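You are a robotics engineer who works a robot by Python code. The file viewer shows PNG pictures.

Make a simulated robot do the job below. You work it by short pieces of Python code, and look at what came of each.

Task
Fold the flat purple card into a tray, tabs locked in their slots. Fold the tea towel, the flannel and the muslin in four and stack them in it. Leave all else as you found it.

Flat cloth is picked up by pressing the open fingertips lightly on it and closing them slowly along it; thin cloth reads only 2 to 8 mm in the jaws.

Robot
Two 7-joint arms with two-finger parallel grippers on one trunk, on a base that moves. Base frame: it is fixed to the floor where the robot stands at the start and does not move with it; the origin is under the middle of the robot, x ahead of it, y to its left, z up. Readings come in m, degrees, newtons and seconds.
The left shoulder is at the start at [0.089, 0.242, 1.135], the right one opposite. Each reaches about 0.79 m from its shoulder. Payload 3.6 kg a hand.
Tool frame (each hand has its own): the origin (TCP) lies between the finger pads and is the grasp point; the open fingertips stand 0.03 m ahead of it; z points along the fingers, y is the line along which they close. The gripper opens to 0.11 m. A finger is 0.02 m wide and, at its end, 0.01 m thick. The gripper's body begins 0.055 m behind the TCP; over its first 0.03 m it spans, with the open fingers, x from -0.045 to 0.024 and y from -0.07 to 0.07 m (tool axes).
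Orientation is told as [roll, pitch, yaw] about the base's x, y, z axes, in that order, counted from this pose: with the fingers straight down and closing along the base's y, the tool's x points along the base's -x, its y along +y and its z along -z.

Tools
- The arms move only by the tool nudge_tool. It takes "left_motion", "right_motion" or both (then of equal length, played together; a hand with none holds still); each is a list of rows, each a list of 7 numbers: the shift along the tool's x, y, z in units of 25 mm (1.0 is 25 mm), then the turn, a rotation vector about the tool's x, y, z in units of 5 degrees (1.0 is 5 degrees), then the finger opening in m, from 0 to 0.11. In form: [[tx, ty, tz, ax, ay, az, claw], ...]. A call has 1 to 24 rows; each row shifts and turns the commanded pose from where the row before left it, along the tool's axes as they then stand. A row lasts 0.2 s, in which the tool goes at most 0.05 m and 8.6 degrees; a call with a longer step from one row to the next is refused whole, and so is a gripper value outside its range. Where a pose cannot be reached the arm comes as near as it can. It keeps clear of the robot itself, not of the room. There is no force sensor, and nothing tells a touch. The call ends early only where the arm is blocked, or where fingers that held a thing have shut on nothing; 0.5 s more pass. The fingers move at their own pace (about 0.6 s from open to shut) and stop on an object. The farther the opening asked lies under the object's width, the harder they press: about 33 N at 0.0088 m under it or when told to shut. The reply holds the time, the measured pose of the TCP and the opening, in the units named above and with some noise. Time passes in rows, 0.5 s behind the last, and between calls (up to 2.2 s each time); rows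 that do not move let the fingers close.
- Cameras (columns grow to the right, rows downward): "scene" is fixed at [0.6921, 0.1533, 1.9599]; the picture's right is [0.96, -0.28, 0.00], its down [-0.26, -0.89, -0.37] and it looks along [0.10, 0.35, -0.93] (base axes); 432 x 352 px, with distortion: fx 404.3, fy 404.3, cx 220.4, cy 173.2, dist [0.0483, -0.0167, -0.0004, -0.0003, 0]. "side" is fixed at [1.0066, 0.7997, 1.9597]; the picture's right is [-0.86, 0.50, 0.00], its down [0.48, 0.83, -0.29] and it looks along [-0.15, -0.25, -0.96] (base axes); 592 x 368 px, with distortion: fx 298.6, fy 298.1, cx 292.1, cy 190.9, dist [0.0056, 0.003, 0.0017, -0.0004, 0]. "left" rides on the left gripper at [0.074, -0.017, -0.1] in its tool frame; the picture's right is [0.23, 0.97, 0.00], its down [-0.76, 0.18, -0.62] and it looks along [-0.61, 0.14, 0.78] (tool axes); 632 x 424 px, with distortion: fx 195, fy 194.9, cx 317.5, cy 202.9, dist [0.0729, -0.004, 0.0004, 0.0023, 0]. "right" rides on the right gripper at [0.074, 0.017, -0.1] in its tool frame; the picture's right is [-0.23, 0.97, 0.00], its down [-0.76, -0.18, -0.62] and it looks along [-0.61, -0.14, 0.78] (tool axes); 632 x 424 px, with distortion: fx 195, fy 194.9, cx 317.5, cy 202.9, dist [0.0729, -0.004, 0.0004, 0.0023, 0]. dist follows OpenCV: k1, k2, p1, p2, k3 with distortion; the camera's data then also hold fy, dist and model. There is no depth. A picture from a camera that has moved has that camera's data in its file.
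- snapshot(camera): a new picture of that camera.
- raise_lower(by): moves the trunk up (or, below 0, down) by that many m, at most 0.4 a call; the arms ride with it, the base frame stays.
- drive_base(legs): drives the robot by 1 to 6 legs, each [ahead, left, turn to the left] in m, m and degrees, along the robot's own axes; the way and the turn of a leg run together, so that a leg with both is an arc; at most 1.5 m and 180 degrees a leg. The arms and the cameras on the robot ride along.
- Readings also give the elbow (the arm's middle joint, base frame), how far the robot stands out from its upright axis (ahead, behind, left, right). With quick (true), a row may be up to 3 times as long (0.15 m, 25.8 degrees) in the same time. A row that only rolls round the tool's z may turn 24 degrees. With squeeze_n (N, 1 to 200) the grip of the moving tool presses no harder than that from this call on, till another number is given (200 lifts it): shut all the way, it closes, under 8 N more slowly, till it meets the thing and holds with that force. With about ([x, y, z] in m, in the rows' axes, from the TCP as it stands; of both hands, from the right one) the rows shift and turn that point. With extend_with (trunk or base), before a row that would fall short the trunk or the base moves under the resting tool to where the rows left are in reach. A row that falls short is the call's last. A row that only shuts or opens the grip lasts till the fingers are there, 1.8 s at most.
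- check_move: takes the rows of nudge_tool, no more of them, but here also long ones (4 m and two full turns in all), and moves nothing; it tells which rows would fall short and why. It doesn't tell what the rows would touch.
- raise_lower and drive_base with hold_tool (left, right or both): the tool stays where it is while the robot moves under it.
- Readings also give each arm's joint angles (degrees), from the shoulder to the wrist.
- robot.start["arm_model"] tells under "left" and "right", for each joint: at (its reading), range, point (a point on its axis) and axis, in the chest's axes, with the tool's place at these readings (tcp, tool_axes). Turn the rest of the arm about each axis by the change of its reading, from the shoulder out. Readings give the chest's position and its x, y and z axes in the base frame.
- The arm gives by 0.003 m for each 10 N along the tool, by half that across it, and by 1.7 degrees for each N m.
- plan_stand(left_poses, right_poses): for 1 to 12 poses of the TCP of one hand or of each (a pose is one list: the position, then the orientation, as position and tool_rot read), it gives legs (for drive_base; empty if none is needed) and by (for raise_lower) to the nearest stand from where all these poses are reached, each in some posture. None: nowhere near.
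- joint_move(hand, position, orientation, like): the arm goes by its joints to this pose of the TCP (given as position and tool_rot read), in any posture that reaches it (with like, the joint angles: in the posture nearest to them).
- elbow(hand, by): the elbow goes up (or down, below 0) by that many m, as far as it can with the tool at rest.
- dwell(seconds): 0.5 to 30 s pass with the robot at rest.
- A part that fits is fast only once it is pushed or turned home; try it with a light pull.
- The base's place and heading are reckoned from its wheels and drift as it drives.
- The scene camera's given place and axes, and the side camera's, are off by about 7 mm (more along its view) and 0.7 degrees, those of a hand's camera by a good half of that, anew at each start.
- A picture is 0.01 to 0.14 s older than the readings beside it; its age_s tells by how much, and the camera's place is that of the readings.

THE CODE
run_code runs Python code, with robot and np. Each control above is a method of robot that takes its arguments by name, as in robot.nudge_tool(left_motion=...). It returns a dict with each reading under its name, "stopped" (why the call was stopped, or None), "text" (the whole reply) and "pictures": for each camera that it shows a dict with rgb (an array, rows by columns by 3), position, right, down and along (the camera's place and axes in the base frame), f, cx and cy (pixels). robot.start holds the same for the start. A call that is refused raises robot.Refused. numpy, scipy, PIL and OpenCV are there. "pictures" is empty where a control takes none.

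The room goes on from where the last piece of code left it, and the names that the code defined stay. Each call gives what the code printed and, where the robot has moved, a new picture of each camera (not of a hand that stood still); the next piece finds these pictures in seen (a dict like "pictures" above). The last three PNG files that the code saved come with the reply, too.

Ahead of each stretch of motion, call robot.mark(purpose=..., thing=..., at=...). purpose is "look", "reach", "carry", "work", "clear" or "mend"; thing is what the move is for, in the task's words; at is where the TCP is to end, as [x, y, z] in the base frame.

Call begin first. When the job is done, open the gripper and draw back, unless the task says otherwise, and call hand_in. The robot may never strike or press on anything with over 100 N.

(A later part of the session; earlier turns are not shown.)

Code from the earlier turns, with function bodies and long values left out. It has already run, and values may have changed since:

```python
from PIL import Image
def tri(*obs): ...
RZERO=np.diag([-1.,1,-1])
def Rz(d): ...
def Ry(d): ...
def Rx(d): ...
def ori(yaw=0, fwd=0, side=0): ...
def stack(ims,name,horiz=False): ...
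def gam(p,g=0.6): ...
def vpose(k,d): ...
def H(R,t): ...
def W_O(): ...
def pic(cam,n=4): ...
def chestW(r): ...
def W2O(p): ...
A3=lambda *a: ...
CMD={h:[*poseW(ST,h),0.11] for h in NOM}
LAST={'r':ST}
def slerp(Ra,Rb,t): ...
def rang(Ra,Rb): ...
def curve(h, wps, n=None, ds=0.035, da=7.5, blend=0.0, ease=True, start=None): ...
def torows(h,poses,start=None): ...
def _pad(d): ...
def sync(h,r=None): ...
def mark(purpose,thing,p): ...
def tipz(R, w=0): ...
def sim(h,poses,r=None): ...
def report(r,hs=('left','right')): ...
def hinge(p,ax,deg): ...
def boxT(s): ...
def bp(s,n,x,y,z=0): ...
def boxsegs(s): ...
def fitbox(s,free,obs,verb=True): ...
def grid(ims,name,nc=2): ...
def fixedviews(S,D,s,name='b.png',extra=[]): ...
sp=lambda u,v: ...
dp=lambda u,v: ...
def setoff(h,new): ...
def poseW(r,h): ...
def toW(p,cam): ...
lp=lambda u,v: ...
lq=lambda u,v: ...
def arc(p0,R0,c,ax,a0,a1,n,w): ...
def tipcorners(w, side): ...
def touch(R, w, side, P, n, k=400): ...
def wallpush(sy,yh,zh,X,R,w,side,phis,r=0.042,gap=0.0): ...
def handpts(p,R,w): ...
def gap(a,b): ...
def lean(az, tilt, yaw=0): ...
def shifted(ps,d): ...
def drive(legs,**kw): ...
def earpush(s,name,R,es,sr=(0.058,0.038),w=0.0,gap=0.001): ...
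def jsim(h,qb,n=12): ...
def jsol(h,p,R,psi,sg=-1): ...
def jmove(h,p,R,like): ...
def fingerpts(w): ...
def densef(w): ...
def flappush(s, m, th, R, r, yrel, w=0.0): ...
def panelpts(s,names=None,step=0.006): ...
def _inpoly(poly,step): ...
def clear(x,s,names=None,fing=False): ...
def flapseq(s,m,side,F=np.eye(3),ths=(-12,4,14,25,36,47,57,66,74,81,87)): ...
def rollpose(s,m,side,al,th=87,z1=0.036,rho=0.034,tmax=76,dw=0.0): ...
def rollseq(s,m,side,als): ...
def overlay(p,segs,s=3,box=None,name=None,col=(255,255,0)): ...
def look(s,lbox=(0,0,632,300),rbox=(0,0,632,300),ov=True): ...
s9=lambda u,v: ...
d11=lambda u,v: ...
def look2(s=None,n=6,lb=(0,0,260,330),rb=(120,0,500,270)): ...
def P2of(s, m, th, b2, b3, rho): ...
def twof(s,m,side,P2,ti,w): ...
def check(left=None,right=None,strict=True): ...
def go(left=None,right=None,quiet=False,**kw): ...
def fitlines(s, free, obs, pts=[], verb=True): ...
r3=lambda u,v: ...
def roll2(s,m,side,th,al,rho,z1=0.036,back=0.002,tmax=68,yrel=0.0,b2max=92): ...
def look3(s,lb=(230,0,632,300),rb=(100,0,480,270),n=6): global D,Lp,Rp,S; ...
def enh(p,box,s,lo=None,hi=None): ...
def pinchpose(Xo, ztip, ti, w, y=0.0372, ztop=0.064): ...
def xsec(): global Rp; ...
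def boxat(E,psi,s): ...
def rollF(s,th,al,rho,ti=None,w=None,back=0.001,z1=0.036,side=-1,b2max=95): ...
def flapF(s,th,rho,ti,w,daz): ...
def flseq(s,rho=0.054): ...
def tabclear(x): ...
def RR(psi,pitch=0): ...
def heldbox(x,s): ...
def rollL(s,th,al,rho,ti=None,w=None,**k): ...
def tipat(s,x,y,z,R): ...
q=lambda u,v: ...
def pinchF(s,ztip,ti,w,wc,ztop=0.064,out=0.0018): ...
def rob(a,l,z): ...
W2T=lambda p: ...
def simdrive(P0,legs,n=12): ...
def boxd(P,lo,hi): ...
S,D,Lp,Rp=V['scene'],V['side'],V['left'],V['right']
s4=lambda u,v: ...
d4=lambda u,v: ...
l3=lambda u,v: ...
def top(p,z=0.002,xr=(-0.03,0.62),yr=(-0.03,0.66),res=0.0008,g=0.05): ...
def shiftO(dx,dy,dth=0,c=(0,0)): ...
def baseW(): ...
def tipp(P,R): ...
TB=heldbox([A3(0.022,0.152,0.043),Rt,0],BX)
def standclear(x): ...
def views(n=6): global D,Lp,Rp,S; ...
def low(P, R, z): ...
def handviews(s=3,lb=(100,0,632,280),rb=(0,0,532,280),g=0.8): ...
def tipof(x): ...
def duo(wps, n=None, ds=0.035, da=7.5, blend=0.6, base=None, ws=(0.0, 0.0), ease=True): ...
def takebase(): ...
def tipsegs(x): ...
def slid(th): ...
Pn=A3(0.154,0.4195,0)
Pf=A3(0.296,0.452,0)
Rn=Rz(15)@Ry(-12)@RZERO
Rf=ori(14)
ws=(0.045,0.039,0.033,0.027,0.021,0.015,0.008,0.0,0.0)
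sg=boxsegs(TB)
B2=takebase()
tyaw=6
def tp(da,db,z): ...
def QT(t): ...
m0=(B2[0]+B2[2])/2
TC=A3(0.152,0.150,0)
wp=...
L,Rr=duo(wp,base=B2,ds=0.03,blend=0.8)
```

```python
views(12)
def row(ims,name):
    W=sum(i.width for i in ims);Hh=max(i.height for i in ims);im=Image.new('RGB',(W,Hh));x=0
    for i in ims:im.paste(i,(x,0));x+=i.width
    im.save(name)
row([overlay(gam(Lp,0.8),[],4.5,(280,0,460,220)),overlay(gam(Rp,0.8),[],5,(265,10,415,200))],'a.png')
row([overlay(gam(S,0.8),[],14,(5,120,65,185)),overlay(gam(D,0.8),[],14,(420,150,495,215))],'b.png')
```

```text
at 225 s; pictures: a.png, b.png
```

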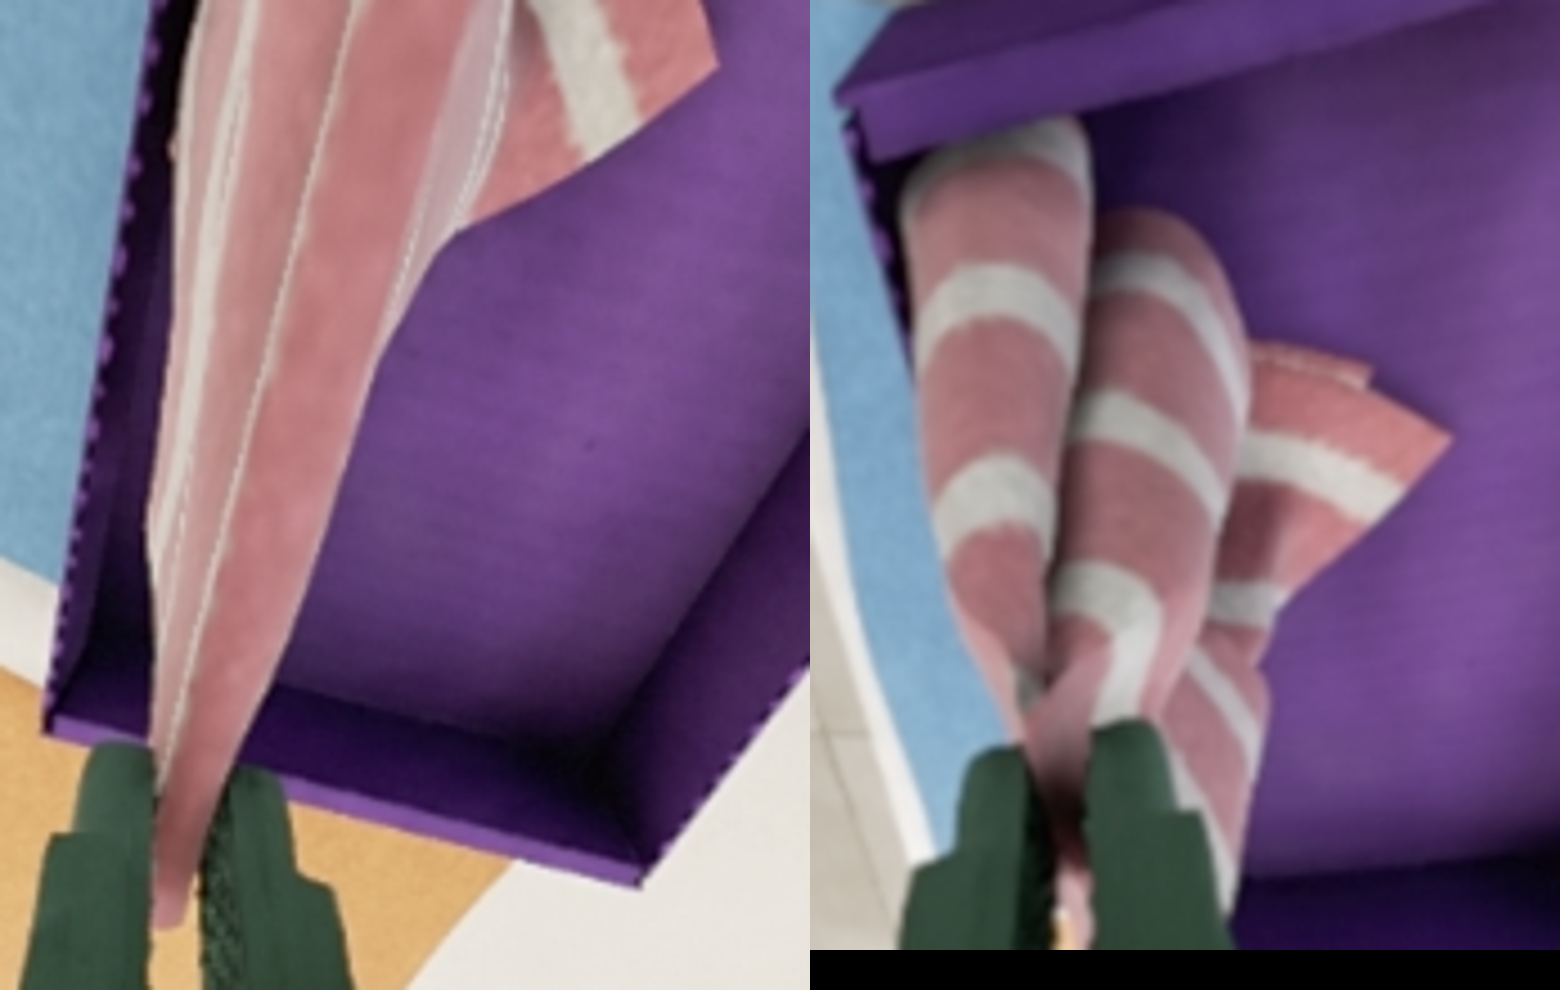

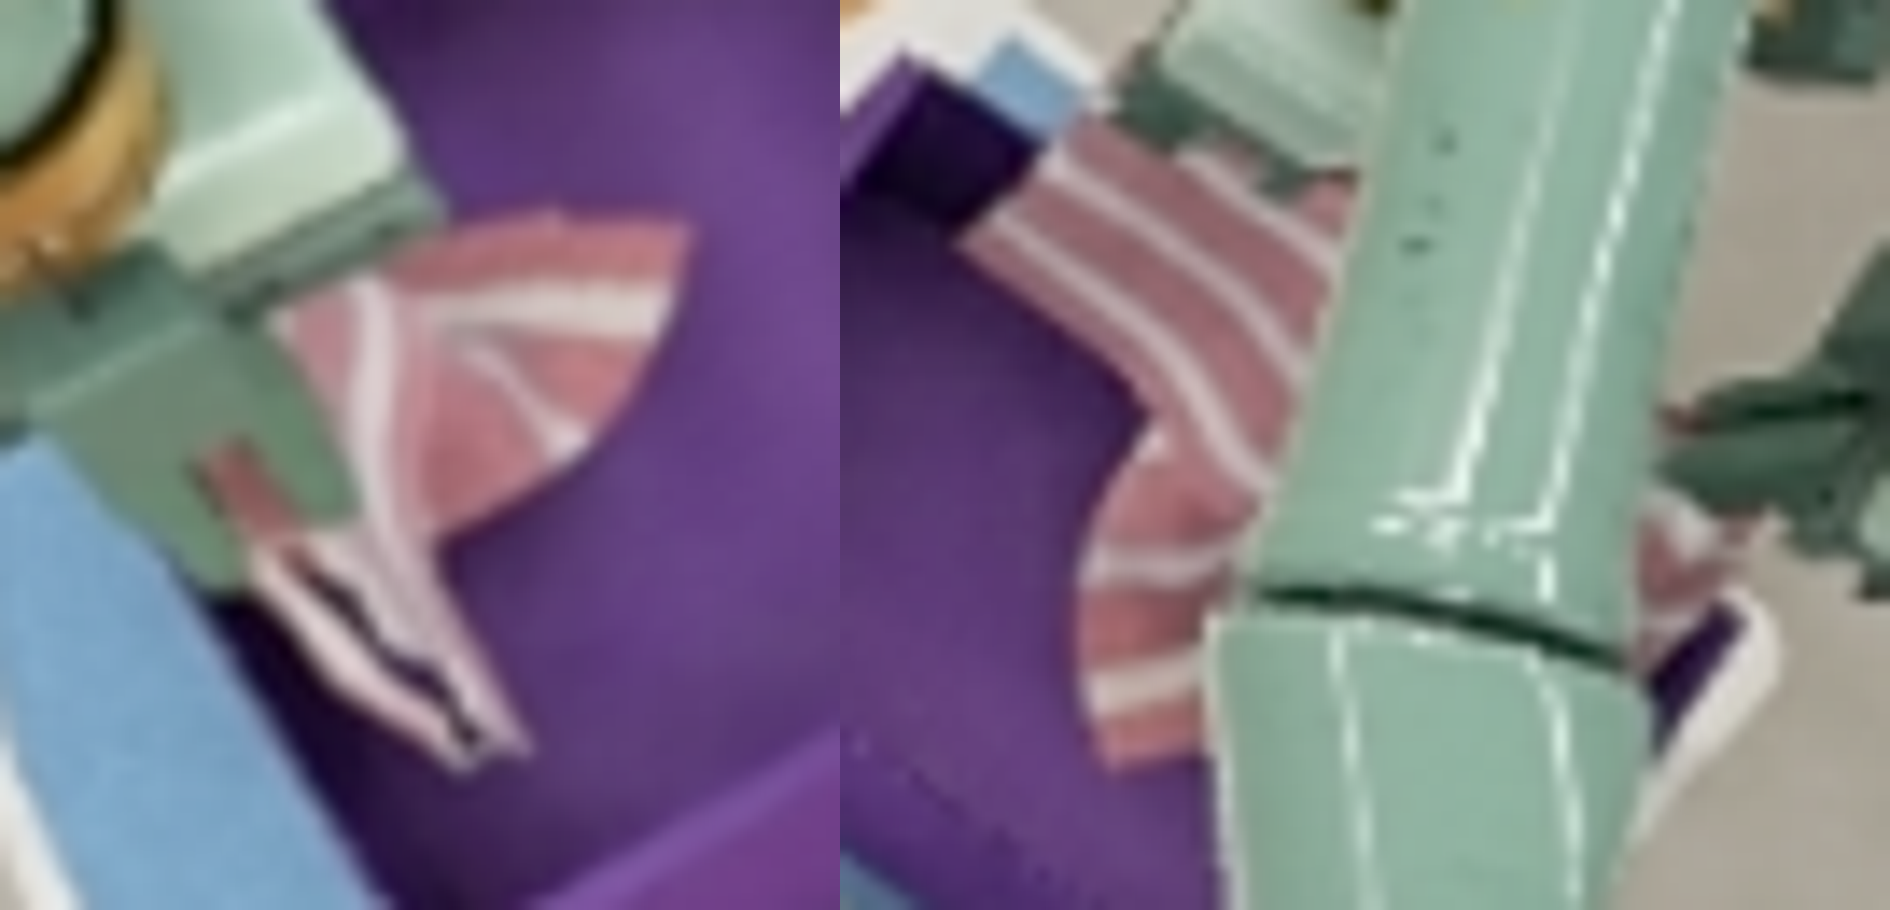

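```python
try:
    print(tri([(S,(54.3,135.9)),(D,(438.9,205)),(Lp,(439.6,14.4)),(Rp,(393.4,97.6))]))
except Exception as e:
    print(e)
print(tipof(CMD['left']),tipof(CMD['right']))
r=robot.snapshot(camera='left');print(r.get('left_gripper_width'),r.get('right_gripper_width'));print(r['text'][:900])
```

```text
too many values to unpack (expected 2)
[0.2332 0.1032 0.175 ] [0.0883 0.088  0.175 ]
None None
taken
at 225 s; pictures: none, as the robot has not moved
```

```python
print(tri((S,(54.3,135.9)),(D,(438.9,205)),(Lp,(439.6,14.4)),(Rp,(393.4,97.6))))
print('second',tri((S,(5+555/14,120+208/14)),(Rp,(265+560/5,10+365/5))))
print('outer corner',tri((S,(5+528/14,120+752/14)),(D,(420+115/14,150+240/14))))
print('6th stripe edge',tri((S,(5+575/14,120+450/14)),(D,(420+(1085-840)/14,150+570/14)),(Rp,(265+(1283-810)/5,10+603/5))))
print(LAST['r']['left_gripper_width'],LAST['r']['right_gripper_width'])
```

```text
(array([0.1128, 0.1719, 0.0104]), [np.float64(0.0034655775317560633), np.float64(0.0023232288085916915), np.float64(0.009587224759983378), np.float64(0.006292052923093615)])
second (array([0.1001, 0.1499, 0.0124]), [np.float64(0.0013195127346682374), np.float64(0.0013195127346682187)])
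outer corner (array([0.2468, 0.1075, 0.0586]), [np.float64(0.000311440596382916), np.float64(0.0003114405963831769)])
6th stripe edge (array([0.1581, 0.1343, 0.0166]), [np.float64(0.003273678174104466), np.float64(0.003259006282697538), np.float64(0.002165864711732676)])
0.0102 0.0069
at 225 s; pictures: none, as the robot has not moved
```

```python
rho=45
N=A3(0.20,0.28,0.30)
RN=Rz(-90)@Ry(-12+rho)@RZERO
far=Rz(-90)@Ry(rho)@A3(1,0,0);tub=Rz(-90)@Ry(rho)@A3(0,0,-1)
print(far,tub,RN[:,2])
RL=ori(-90,0,-(90-rho));print(RL[:,2],RL[:,0])
Lg=N+tub*0.048+far*0.008
xg=[tipp(Lg,RL),RL,0.08];xh=[tipp(Lg-far*0.10,RL),RL,0.085];xr=[tipp(N,RN),RN,0.0]
print(gap(xg,xr),gap(xh,xr),standclear(xh))
x0=CMD['left']
L=[[x0[0],x0[1],0.02],[x0[0],x0[1],0.03]]
L+=curve('left',[(x0[0]+A3(0.01,0,0.04),x0[1],0.03),(A3(0.27,0.25,0.30),ori(-20,5,-10),0.05),(A3(0.25,0.42,0.35),ori(-65,0,-30),0.08),xh],ds=0.04,blend=0.8,start=L[-1],n=18)
y0=CMD['right']
Rr=[list(y0)]*5+curve('right',[(y0[0]+A3(0.005,0.01,0.10),y0[1],0.0),xr],ds=0.03,blend=1.0,n=18)
L+=[L[-1]]*(len(Rr)-len(L))
print(len(L),[round(float(gap(a,b)),3) for a,b in zip(L,Rr)])
check(left=L,right=Rr,strict=False)
sim('left',[xh,xg]);sim('right',[xr])
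```

```text
[ 0.     -0.7071 -0.7071] [-0.      0.7071 -0.7071] [-0.      0.5446 -0.8387]
[ 0.     -0.7071 -0.7071] [-0.      0.7071 -0.7071]
0.048995940348723 0.09577288514829387 0.121
23 [0.034, 0.034, 0.043, 0.05, 0.063, 0.074, 0.096, 0.12, 0.141, 0.139, 0.146, 0.148, 0.154, 0.161, 0.16, 0.153, 0.145, 0.139, 0.134, 0.123, 0.113, 0.101, 0.096]
check 23 every row is in reach
left [(30, 90), (20, 110)]
right [(30, 120)]
at 225 s; pictures: scene, side
```

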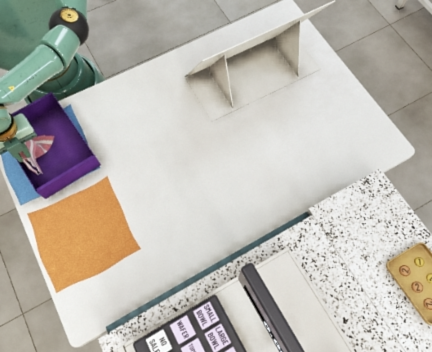

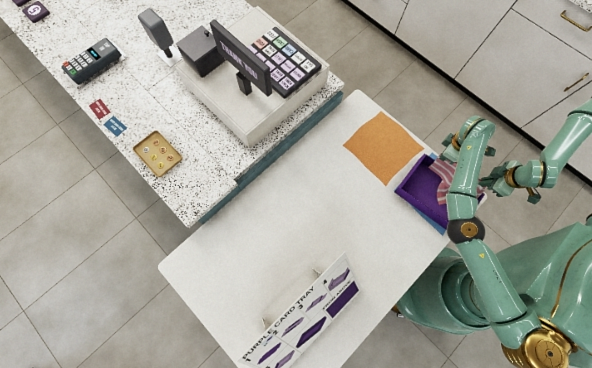

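```python
mark('mend','tea towel',xr[0])
go(left=L,right=Rr)
views()
stack([overlay(gam(Lp,0.8),[],2),overlay(gam(Rp,0.8),[],2)],'d.png')
row([overlay(gam(S,0.8),[],5,(0,10,180,190)),overlay(gam(D,0.8),[],6,(350,140,500,290))],'a.png')
```

```text
l p [0.2016 0.4007 0.3526] err mm [1.6 0.5 0.3] rot [-0.1  0.3  0.4] w 0.0852 q [  77   30  -24   96  150 -135   22]
 r p [0.2007 0.265  0.3248] err mm [ 0.7  1.4 -0.4] rot [-0.2 -0.2  0.1] w 0.0030 q [ 130   24 -107   94  150  -65  168]
at 234 s; pictures: scene, right, left, side, d.png, a.png
```

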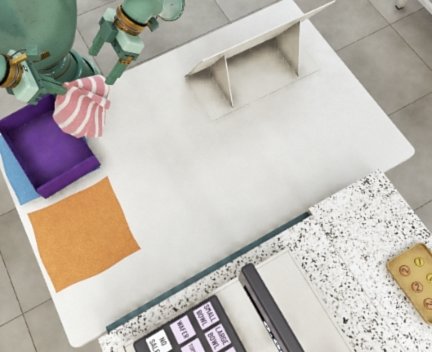

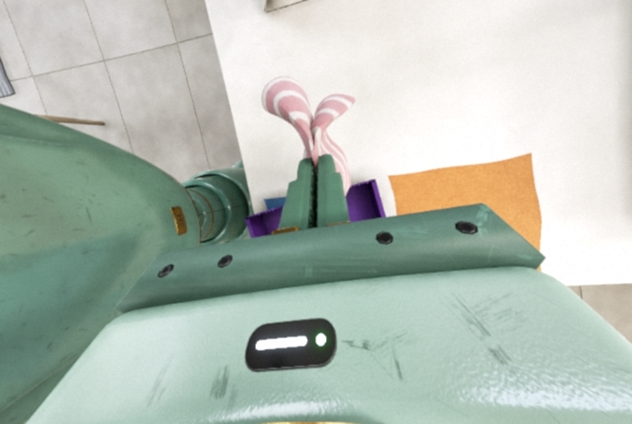

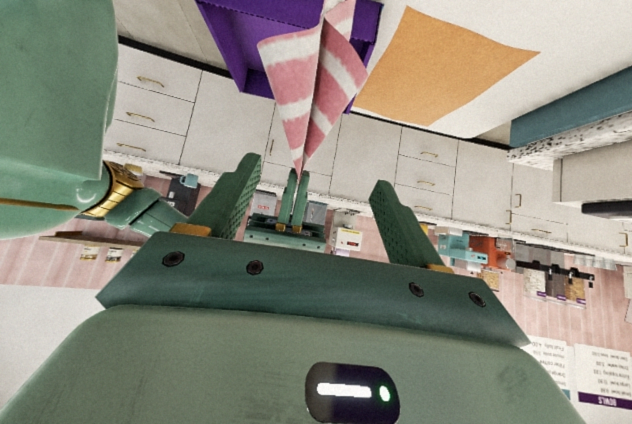

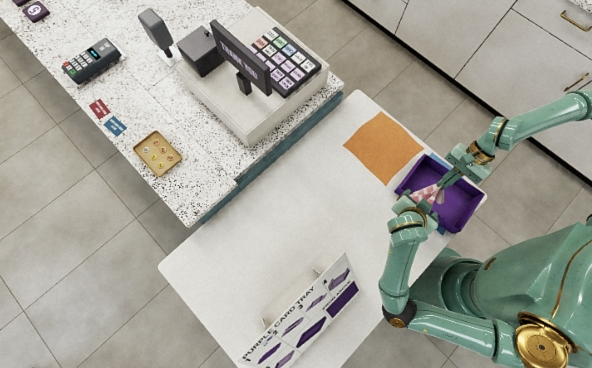

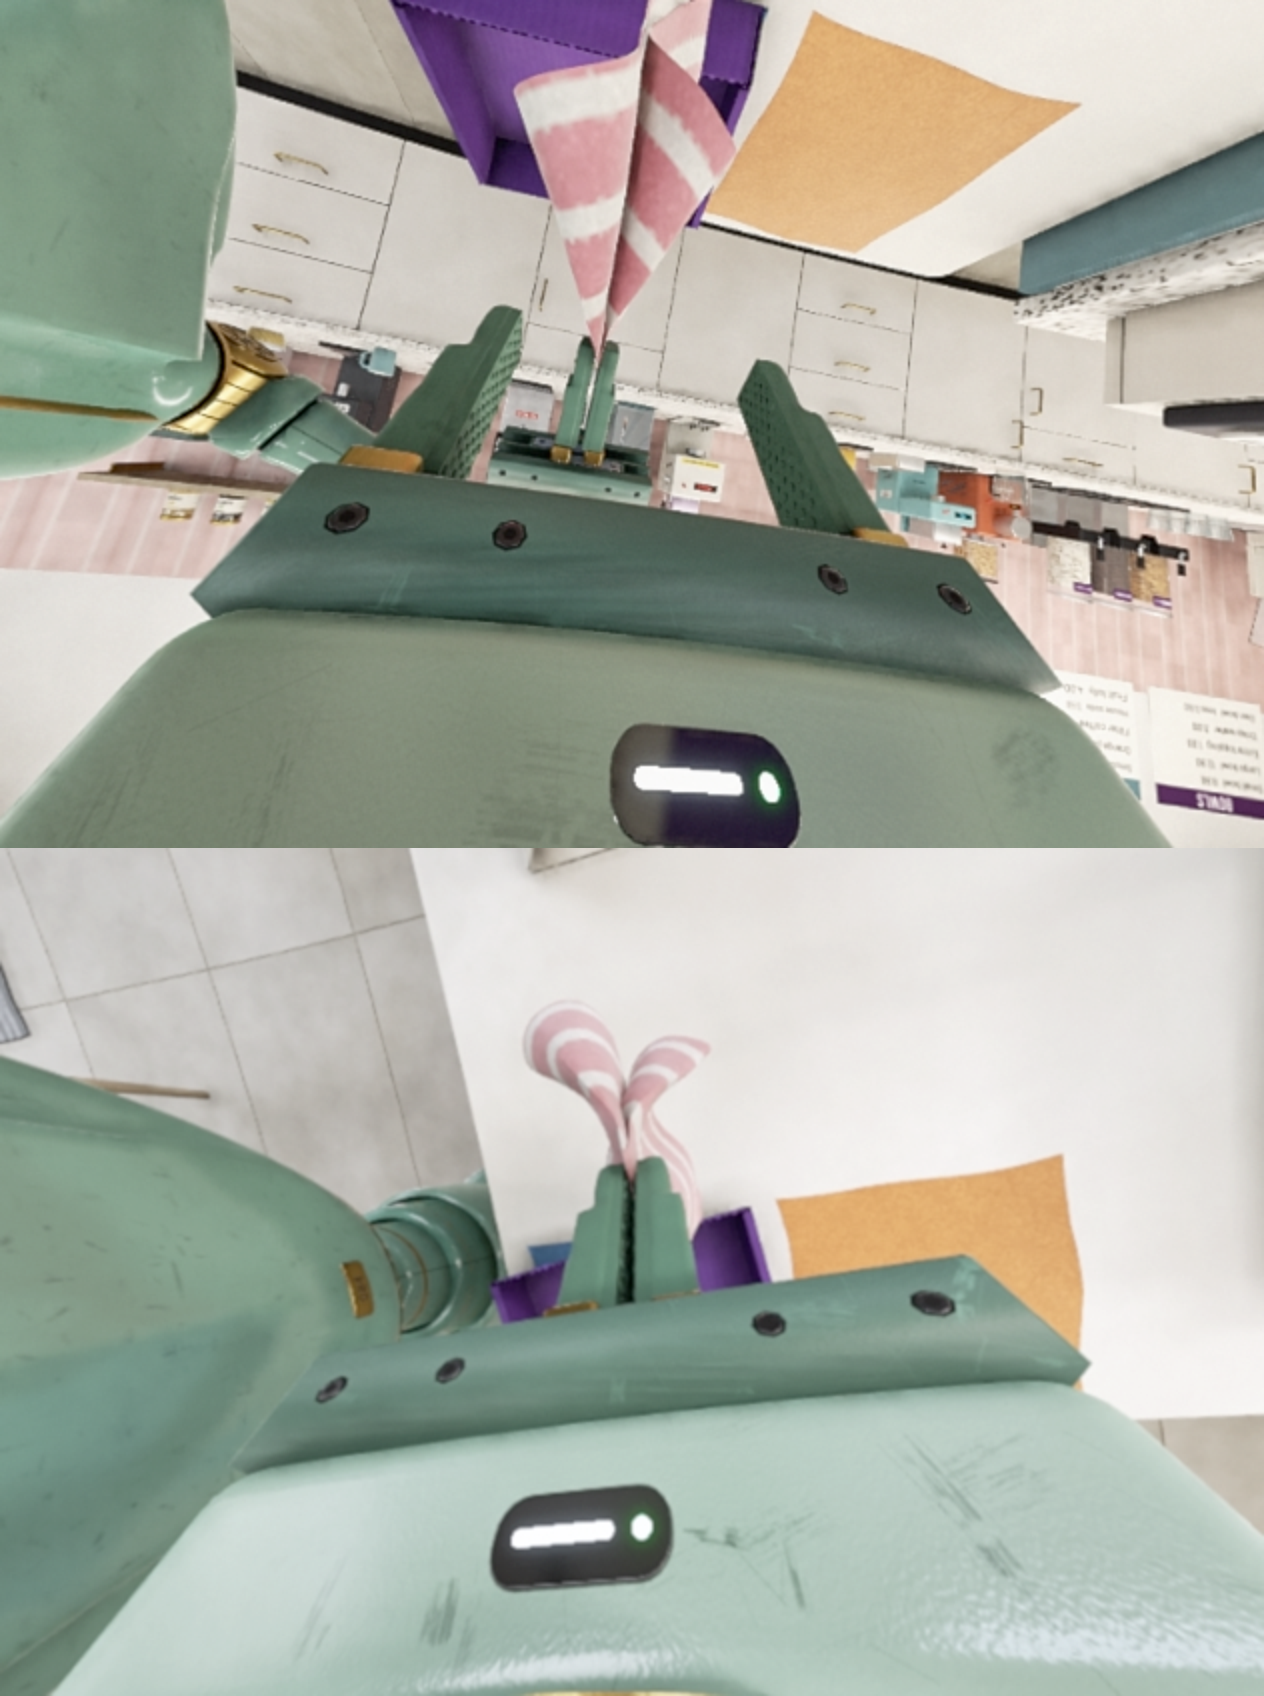

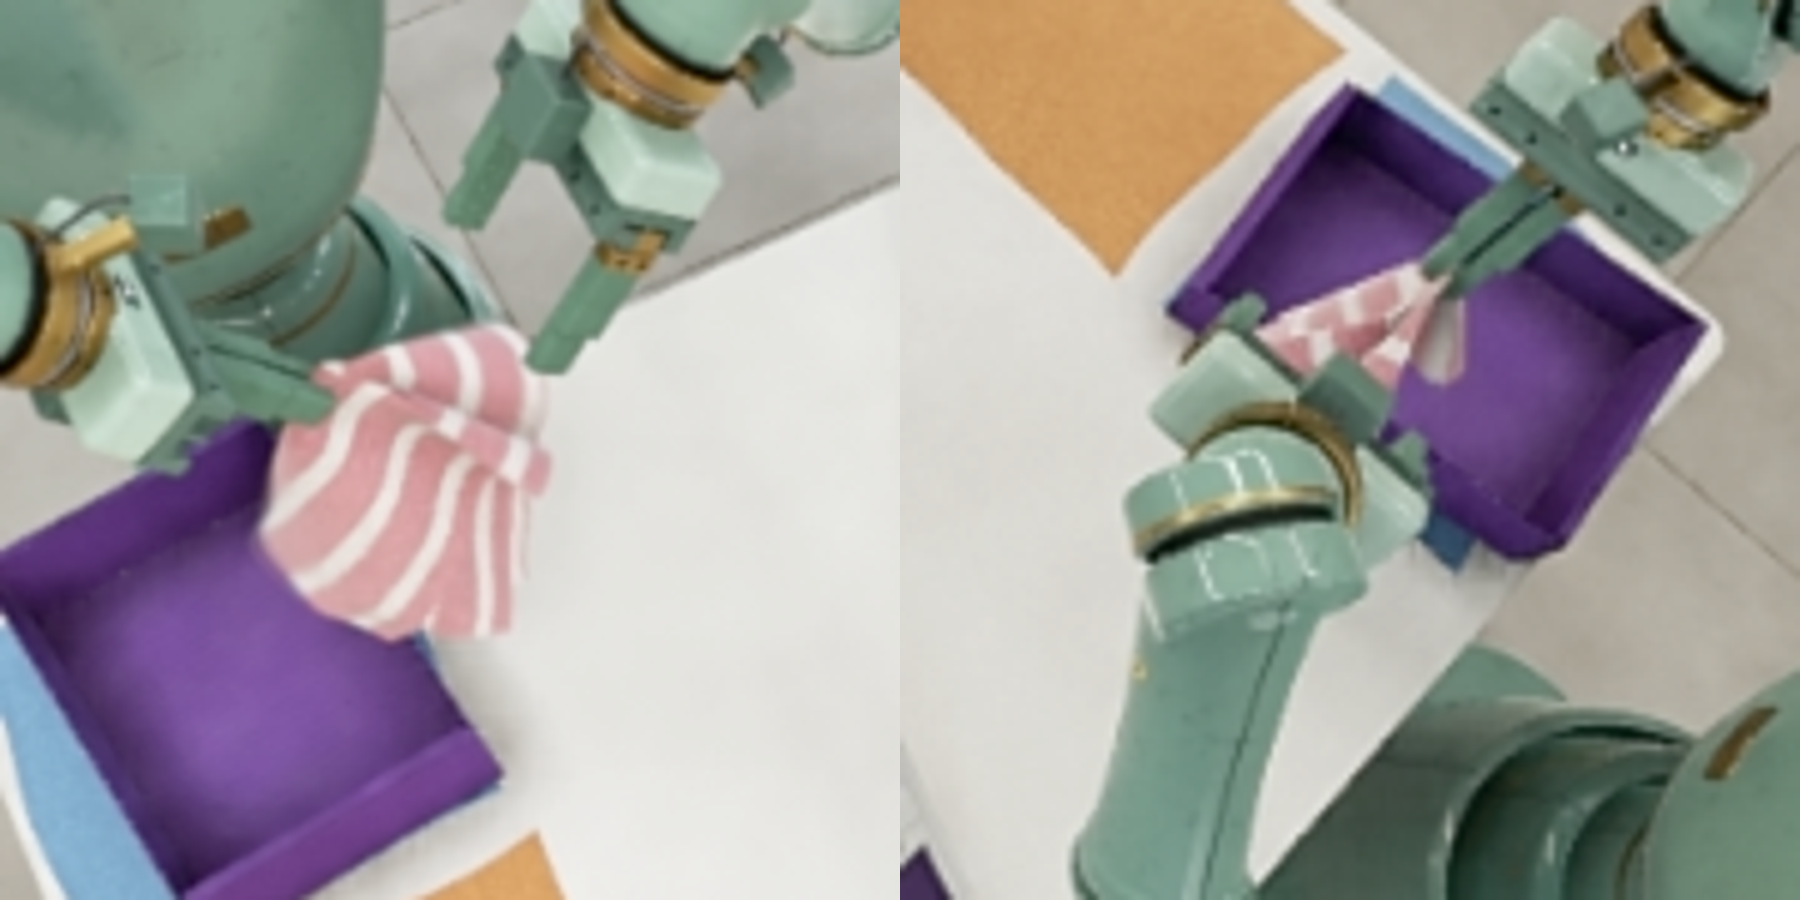

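```python
print(tri((Lp,(367.5,77.5)),(Rp,(355,99.5)),(S,(110.4,104))))
print(tri((Lp,(257.5,45)),(Rp,(264,92)),(S,(101,75))))
print(tipof(CMD['right']))
def ygrid(xs=0.20):
    sg=[]
    for k in range(0,7):
        sg.append([N+tub*0.02*k-far*0.02,N+tub*0.02*k+far*0.04])
    sg.append([N,N+tub*0.12]);return sg
row([overlay(gam(S,0.8),ygrid(),10,(45,60,125,145)),overlay(gam(Lp,0.8),ygrid(),4,(220,0,420,212))],'a.png')
overlay(gam(Rp,0.8),ygrid(),8,(245,65,375,200),'b.png')
```

```text
(array([0.2392, 0.3561, 0.2196]), [np.float64(0.005354546081457889), np.float64(0.00858905466926422), np.float64(0.008248020800746873)])
(array([0.1474, 0.3751, 0.2339]), [np.float64(0.010157079846848662), np.float64(0.0052020439284626), np.float64(0.005980283242553202)])
[0.2  0.28 0.3 ]
at 234 s; pictures: a.png, b.png
```

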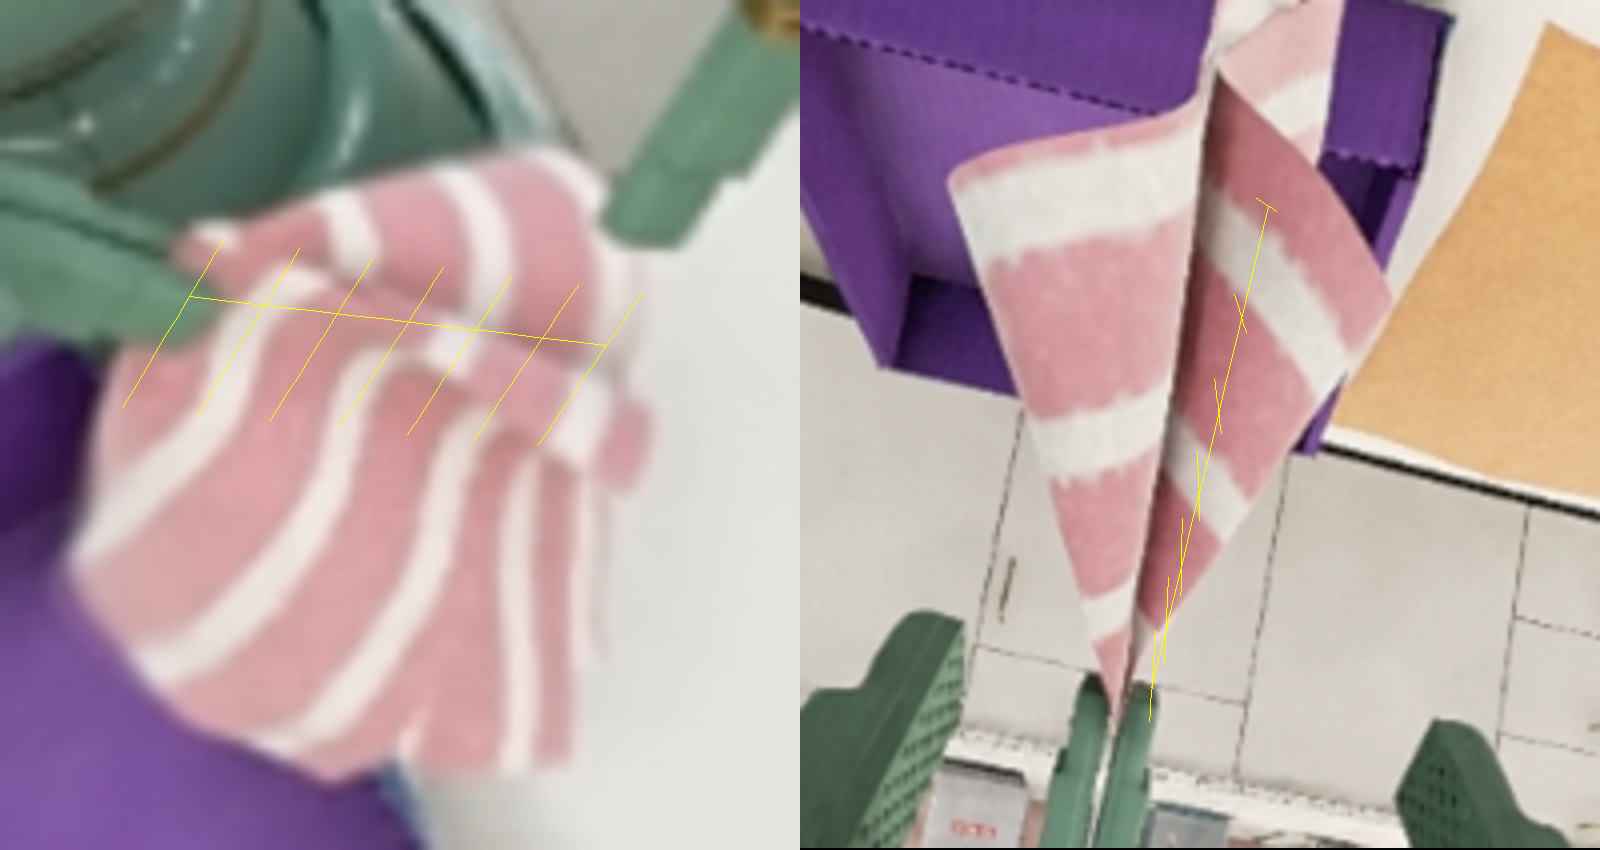

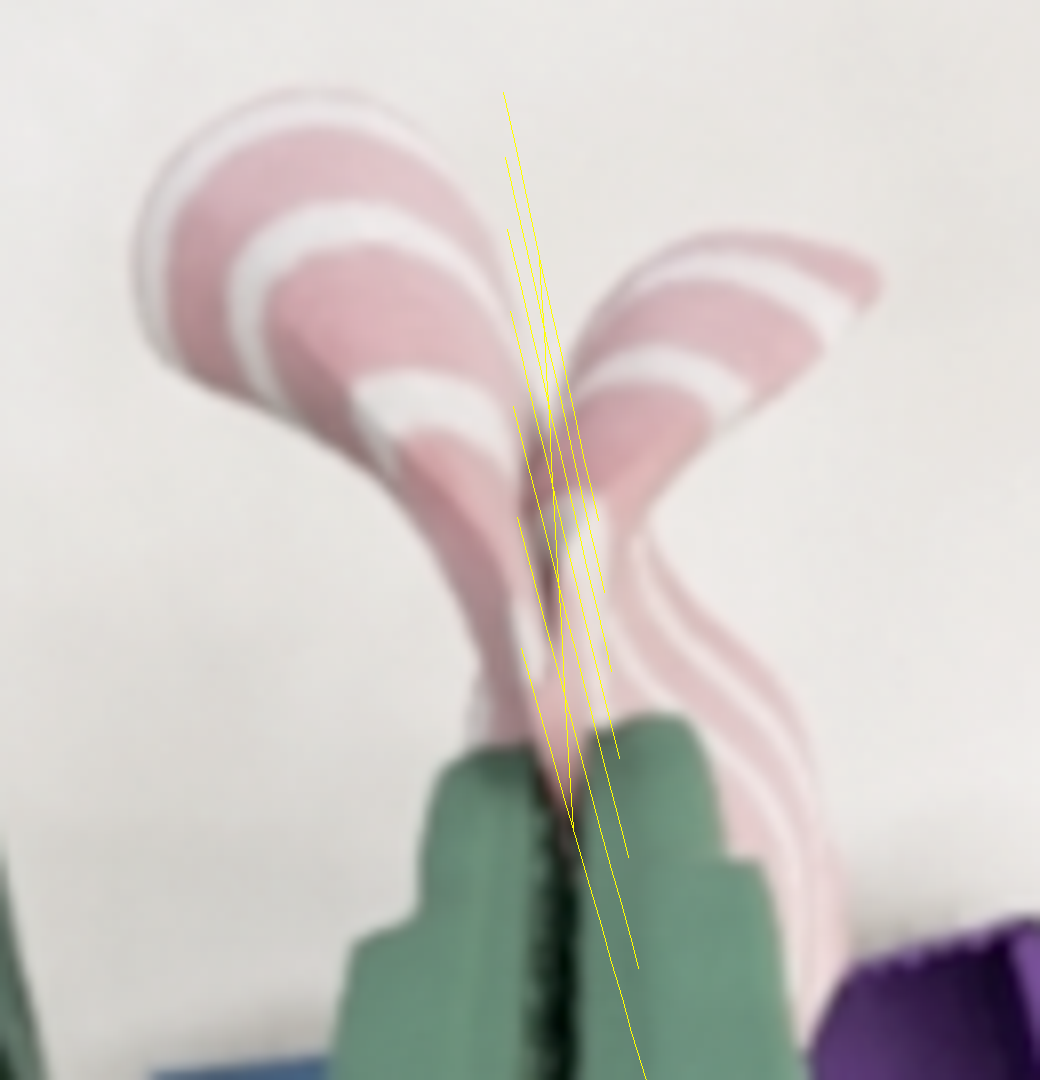

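```python
Lg=N+A3(-0.009,0,0)+tub*0.064+far*0.02
xg=[tipp(Lg,RL),RL,0.10]
L=curve('left',[(tipp(Lg-far*0.06,RL),RL,0.10),xg],ds=0.03,blend=0.5)
L+=[[xg[0],RL,w] for w in (0.085,0.07,0.055,0.04,0.028,0.016,0.0,0.0)]
print(min(gap(a,CMD['right']) for a in L))
check(left=L)
mark('mend','tea towel',xg[0])
go(left=L)
views()
stack([overlay(gam(Lp,0.8),[],3,(100,0,532,260)),overlay(gam(Rp,0.8),[],3,(100,0,532,260))],'d.png')
row([overlay(gam(S,0.8),[],8,(20,40,140,160)),overlay(gam(D,0.8),[],8,(380,150,490,260))],'a.png')
print(LAST['r']['right_gripper_width'])
```

```text
0.051921342950371235
check 13 every row is in reach
 l p [0.192  0.3321 0.262 ] err mm [ 1.  -0.2  0.2] rot [-0.   0.2  0.2] w 0.0033 q [  62   19  -23  105  131 -131   19]
0.003
at 239 s; pictures: scene, left, side, d.png, a.png
```

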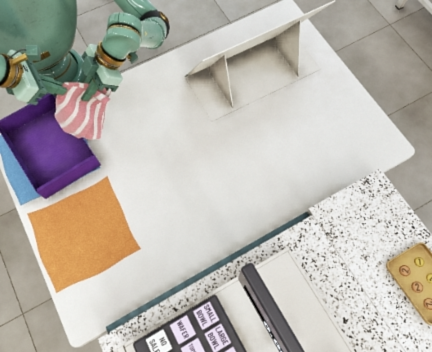

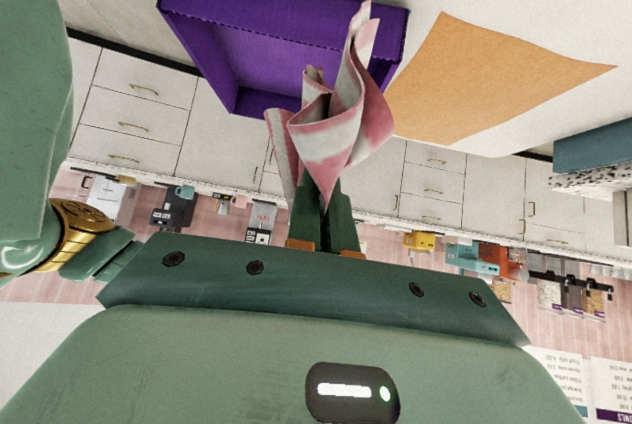

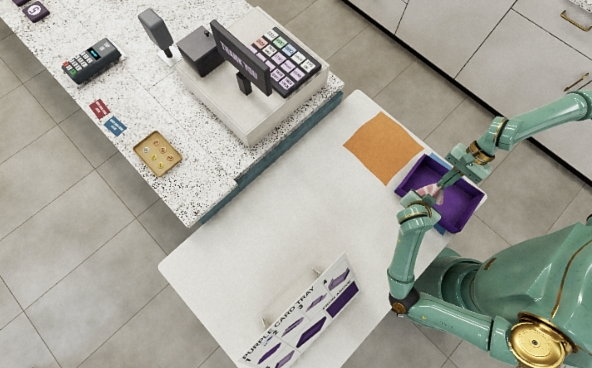

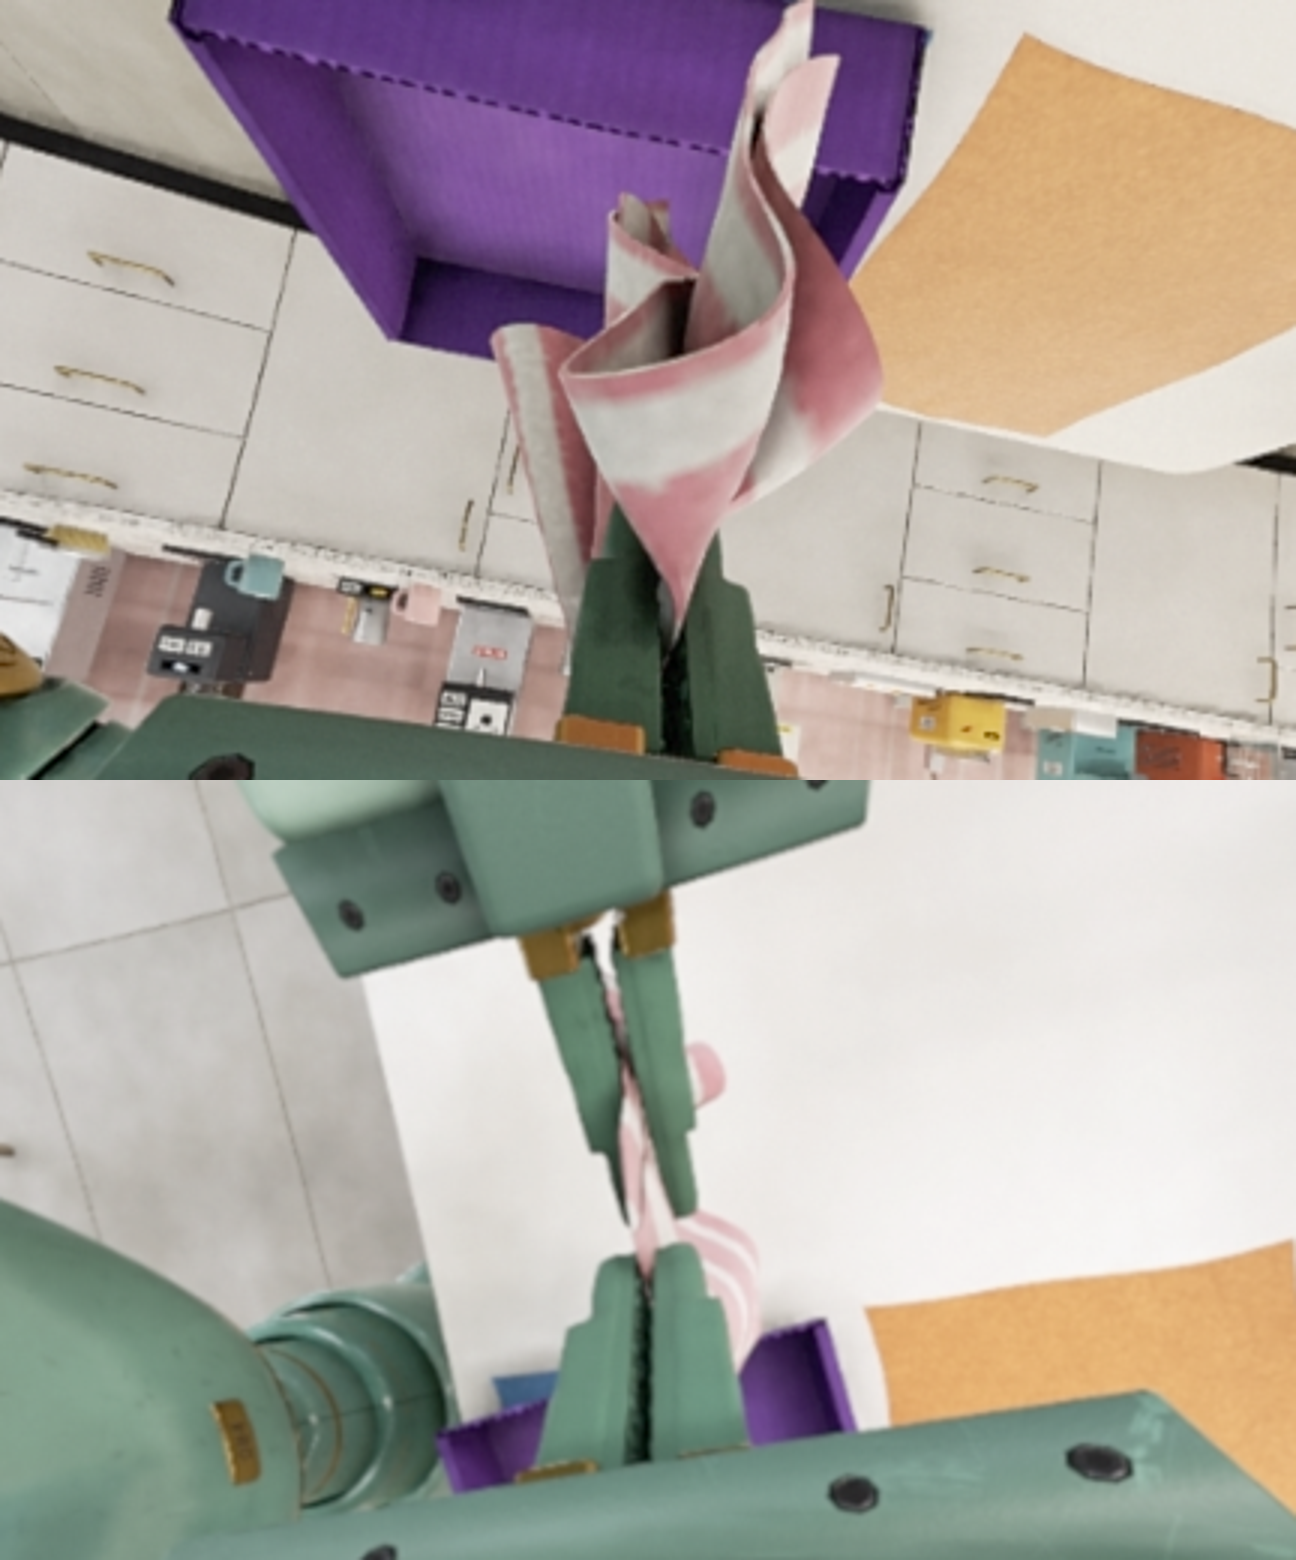

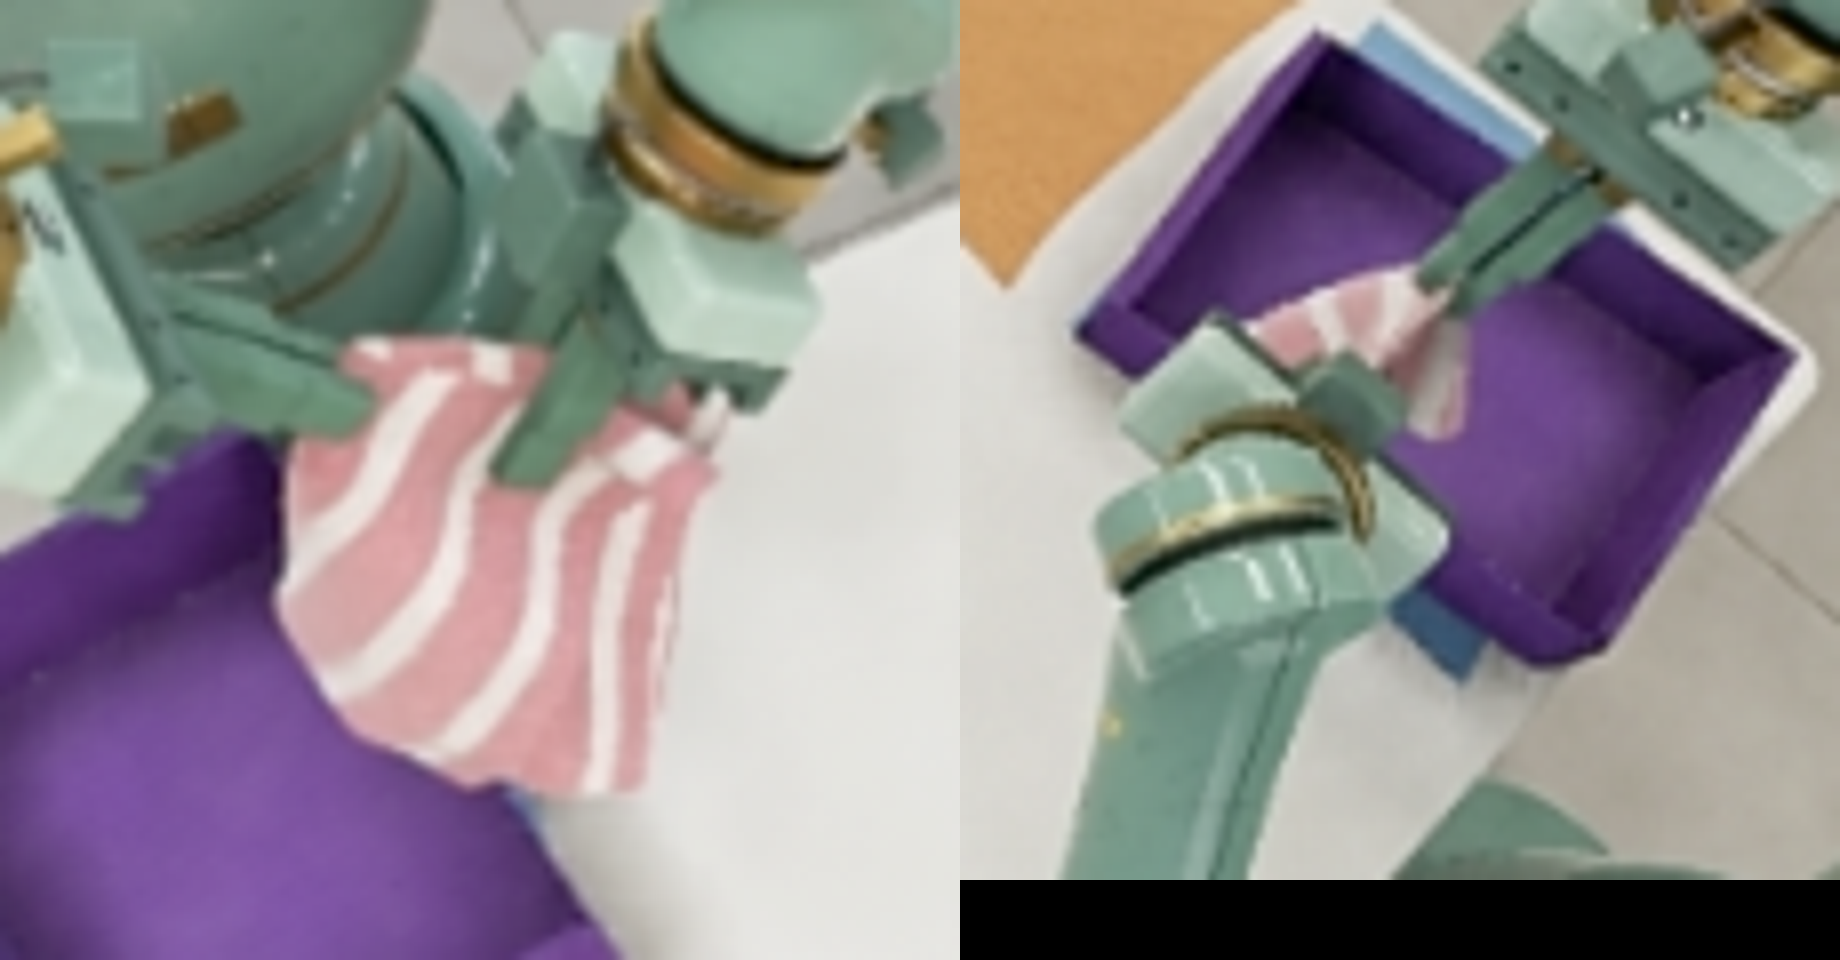

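```python
RLv=ori(-84)
y0=CMD['right']
Rr=[[y0[0],y0[1],0.016],[y0[0],y0[1],0.03]]
Rw=ori(-30,0,25);Pw=A3(0.17,-0.05,0.30)
Rr+=curve('right',[(y0[0]-y0[1][:,2]*0.04+A3(0,-0.02,0),y0[1],0.04),(Pw,Rw,0.04)],ds=0.045,blend=0.8,start=Rr[-1])
L=[list(CMD['left'])]*3+curve('left',[(tipp(A3(0.195,0.29,0.255),ori(-87,0,-22)),ori(-87,0,-22),0),(tipp(tp(0.045,0.0,0.25),RLv),RLv,0)],ds=0.022,da=5.5,blend=1.0)
n=max(len(L),len(Rr));L+=[L[-1]]*(n-len(L));Rr+=[Rr[-1]]*(n-len(Rr))
gs=[round(float(gap(a,b)),3) for a,b in zip(L,Rr)];print(n,gs);assert min(gs)>0.035
check(left=L,right=Rr)
mark('mend','tea towel',L[-1][0])
go(left=L,right=Rr)
views()
stack([overlay(gam(Lp,0.8),[],3,(100,0,532,260)),overlay(gam(Rp,0.8),[],3,(100,0,532,260))],'d.png')
row([overlay(gam(S,0.8),[],8,(0,70,120,200)),overlay(gam(D,0.8),[],8,(390,130,500,260))],'a.png')
```

```text
15 [0.052, 0.052, 0.073, 0.102, 0.118, 0.13, 0.146, 0.159, 0.167, 0.171, 0.175, 0.177, 0.165, 0.14, 0.126]
check 15 every row is in reach
 l p [0.1985 0.154  0.2798] err mm [ 1.7 -0.7 -0.2] rot [-0.   0.2  0.1] w 0.0033 q [ 103  -12  -69   61  138 -142   42]
 r p [ 0.1704 -0.0483  0.2998] err mm [ 0.4  1.7 -0.2] rot [-0.2 -0.1 -0.1] w 0.0399 q [ 122   70  -96  105  154 -105  102]
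at 244 s; pictures: scene, right, left, side, d.png, a.png
```

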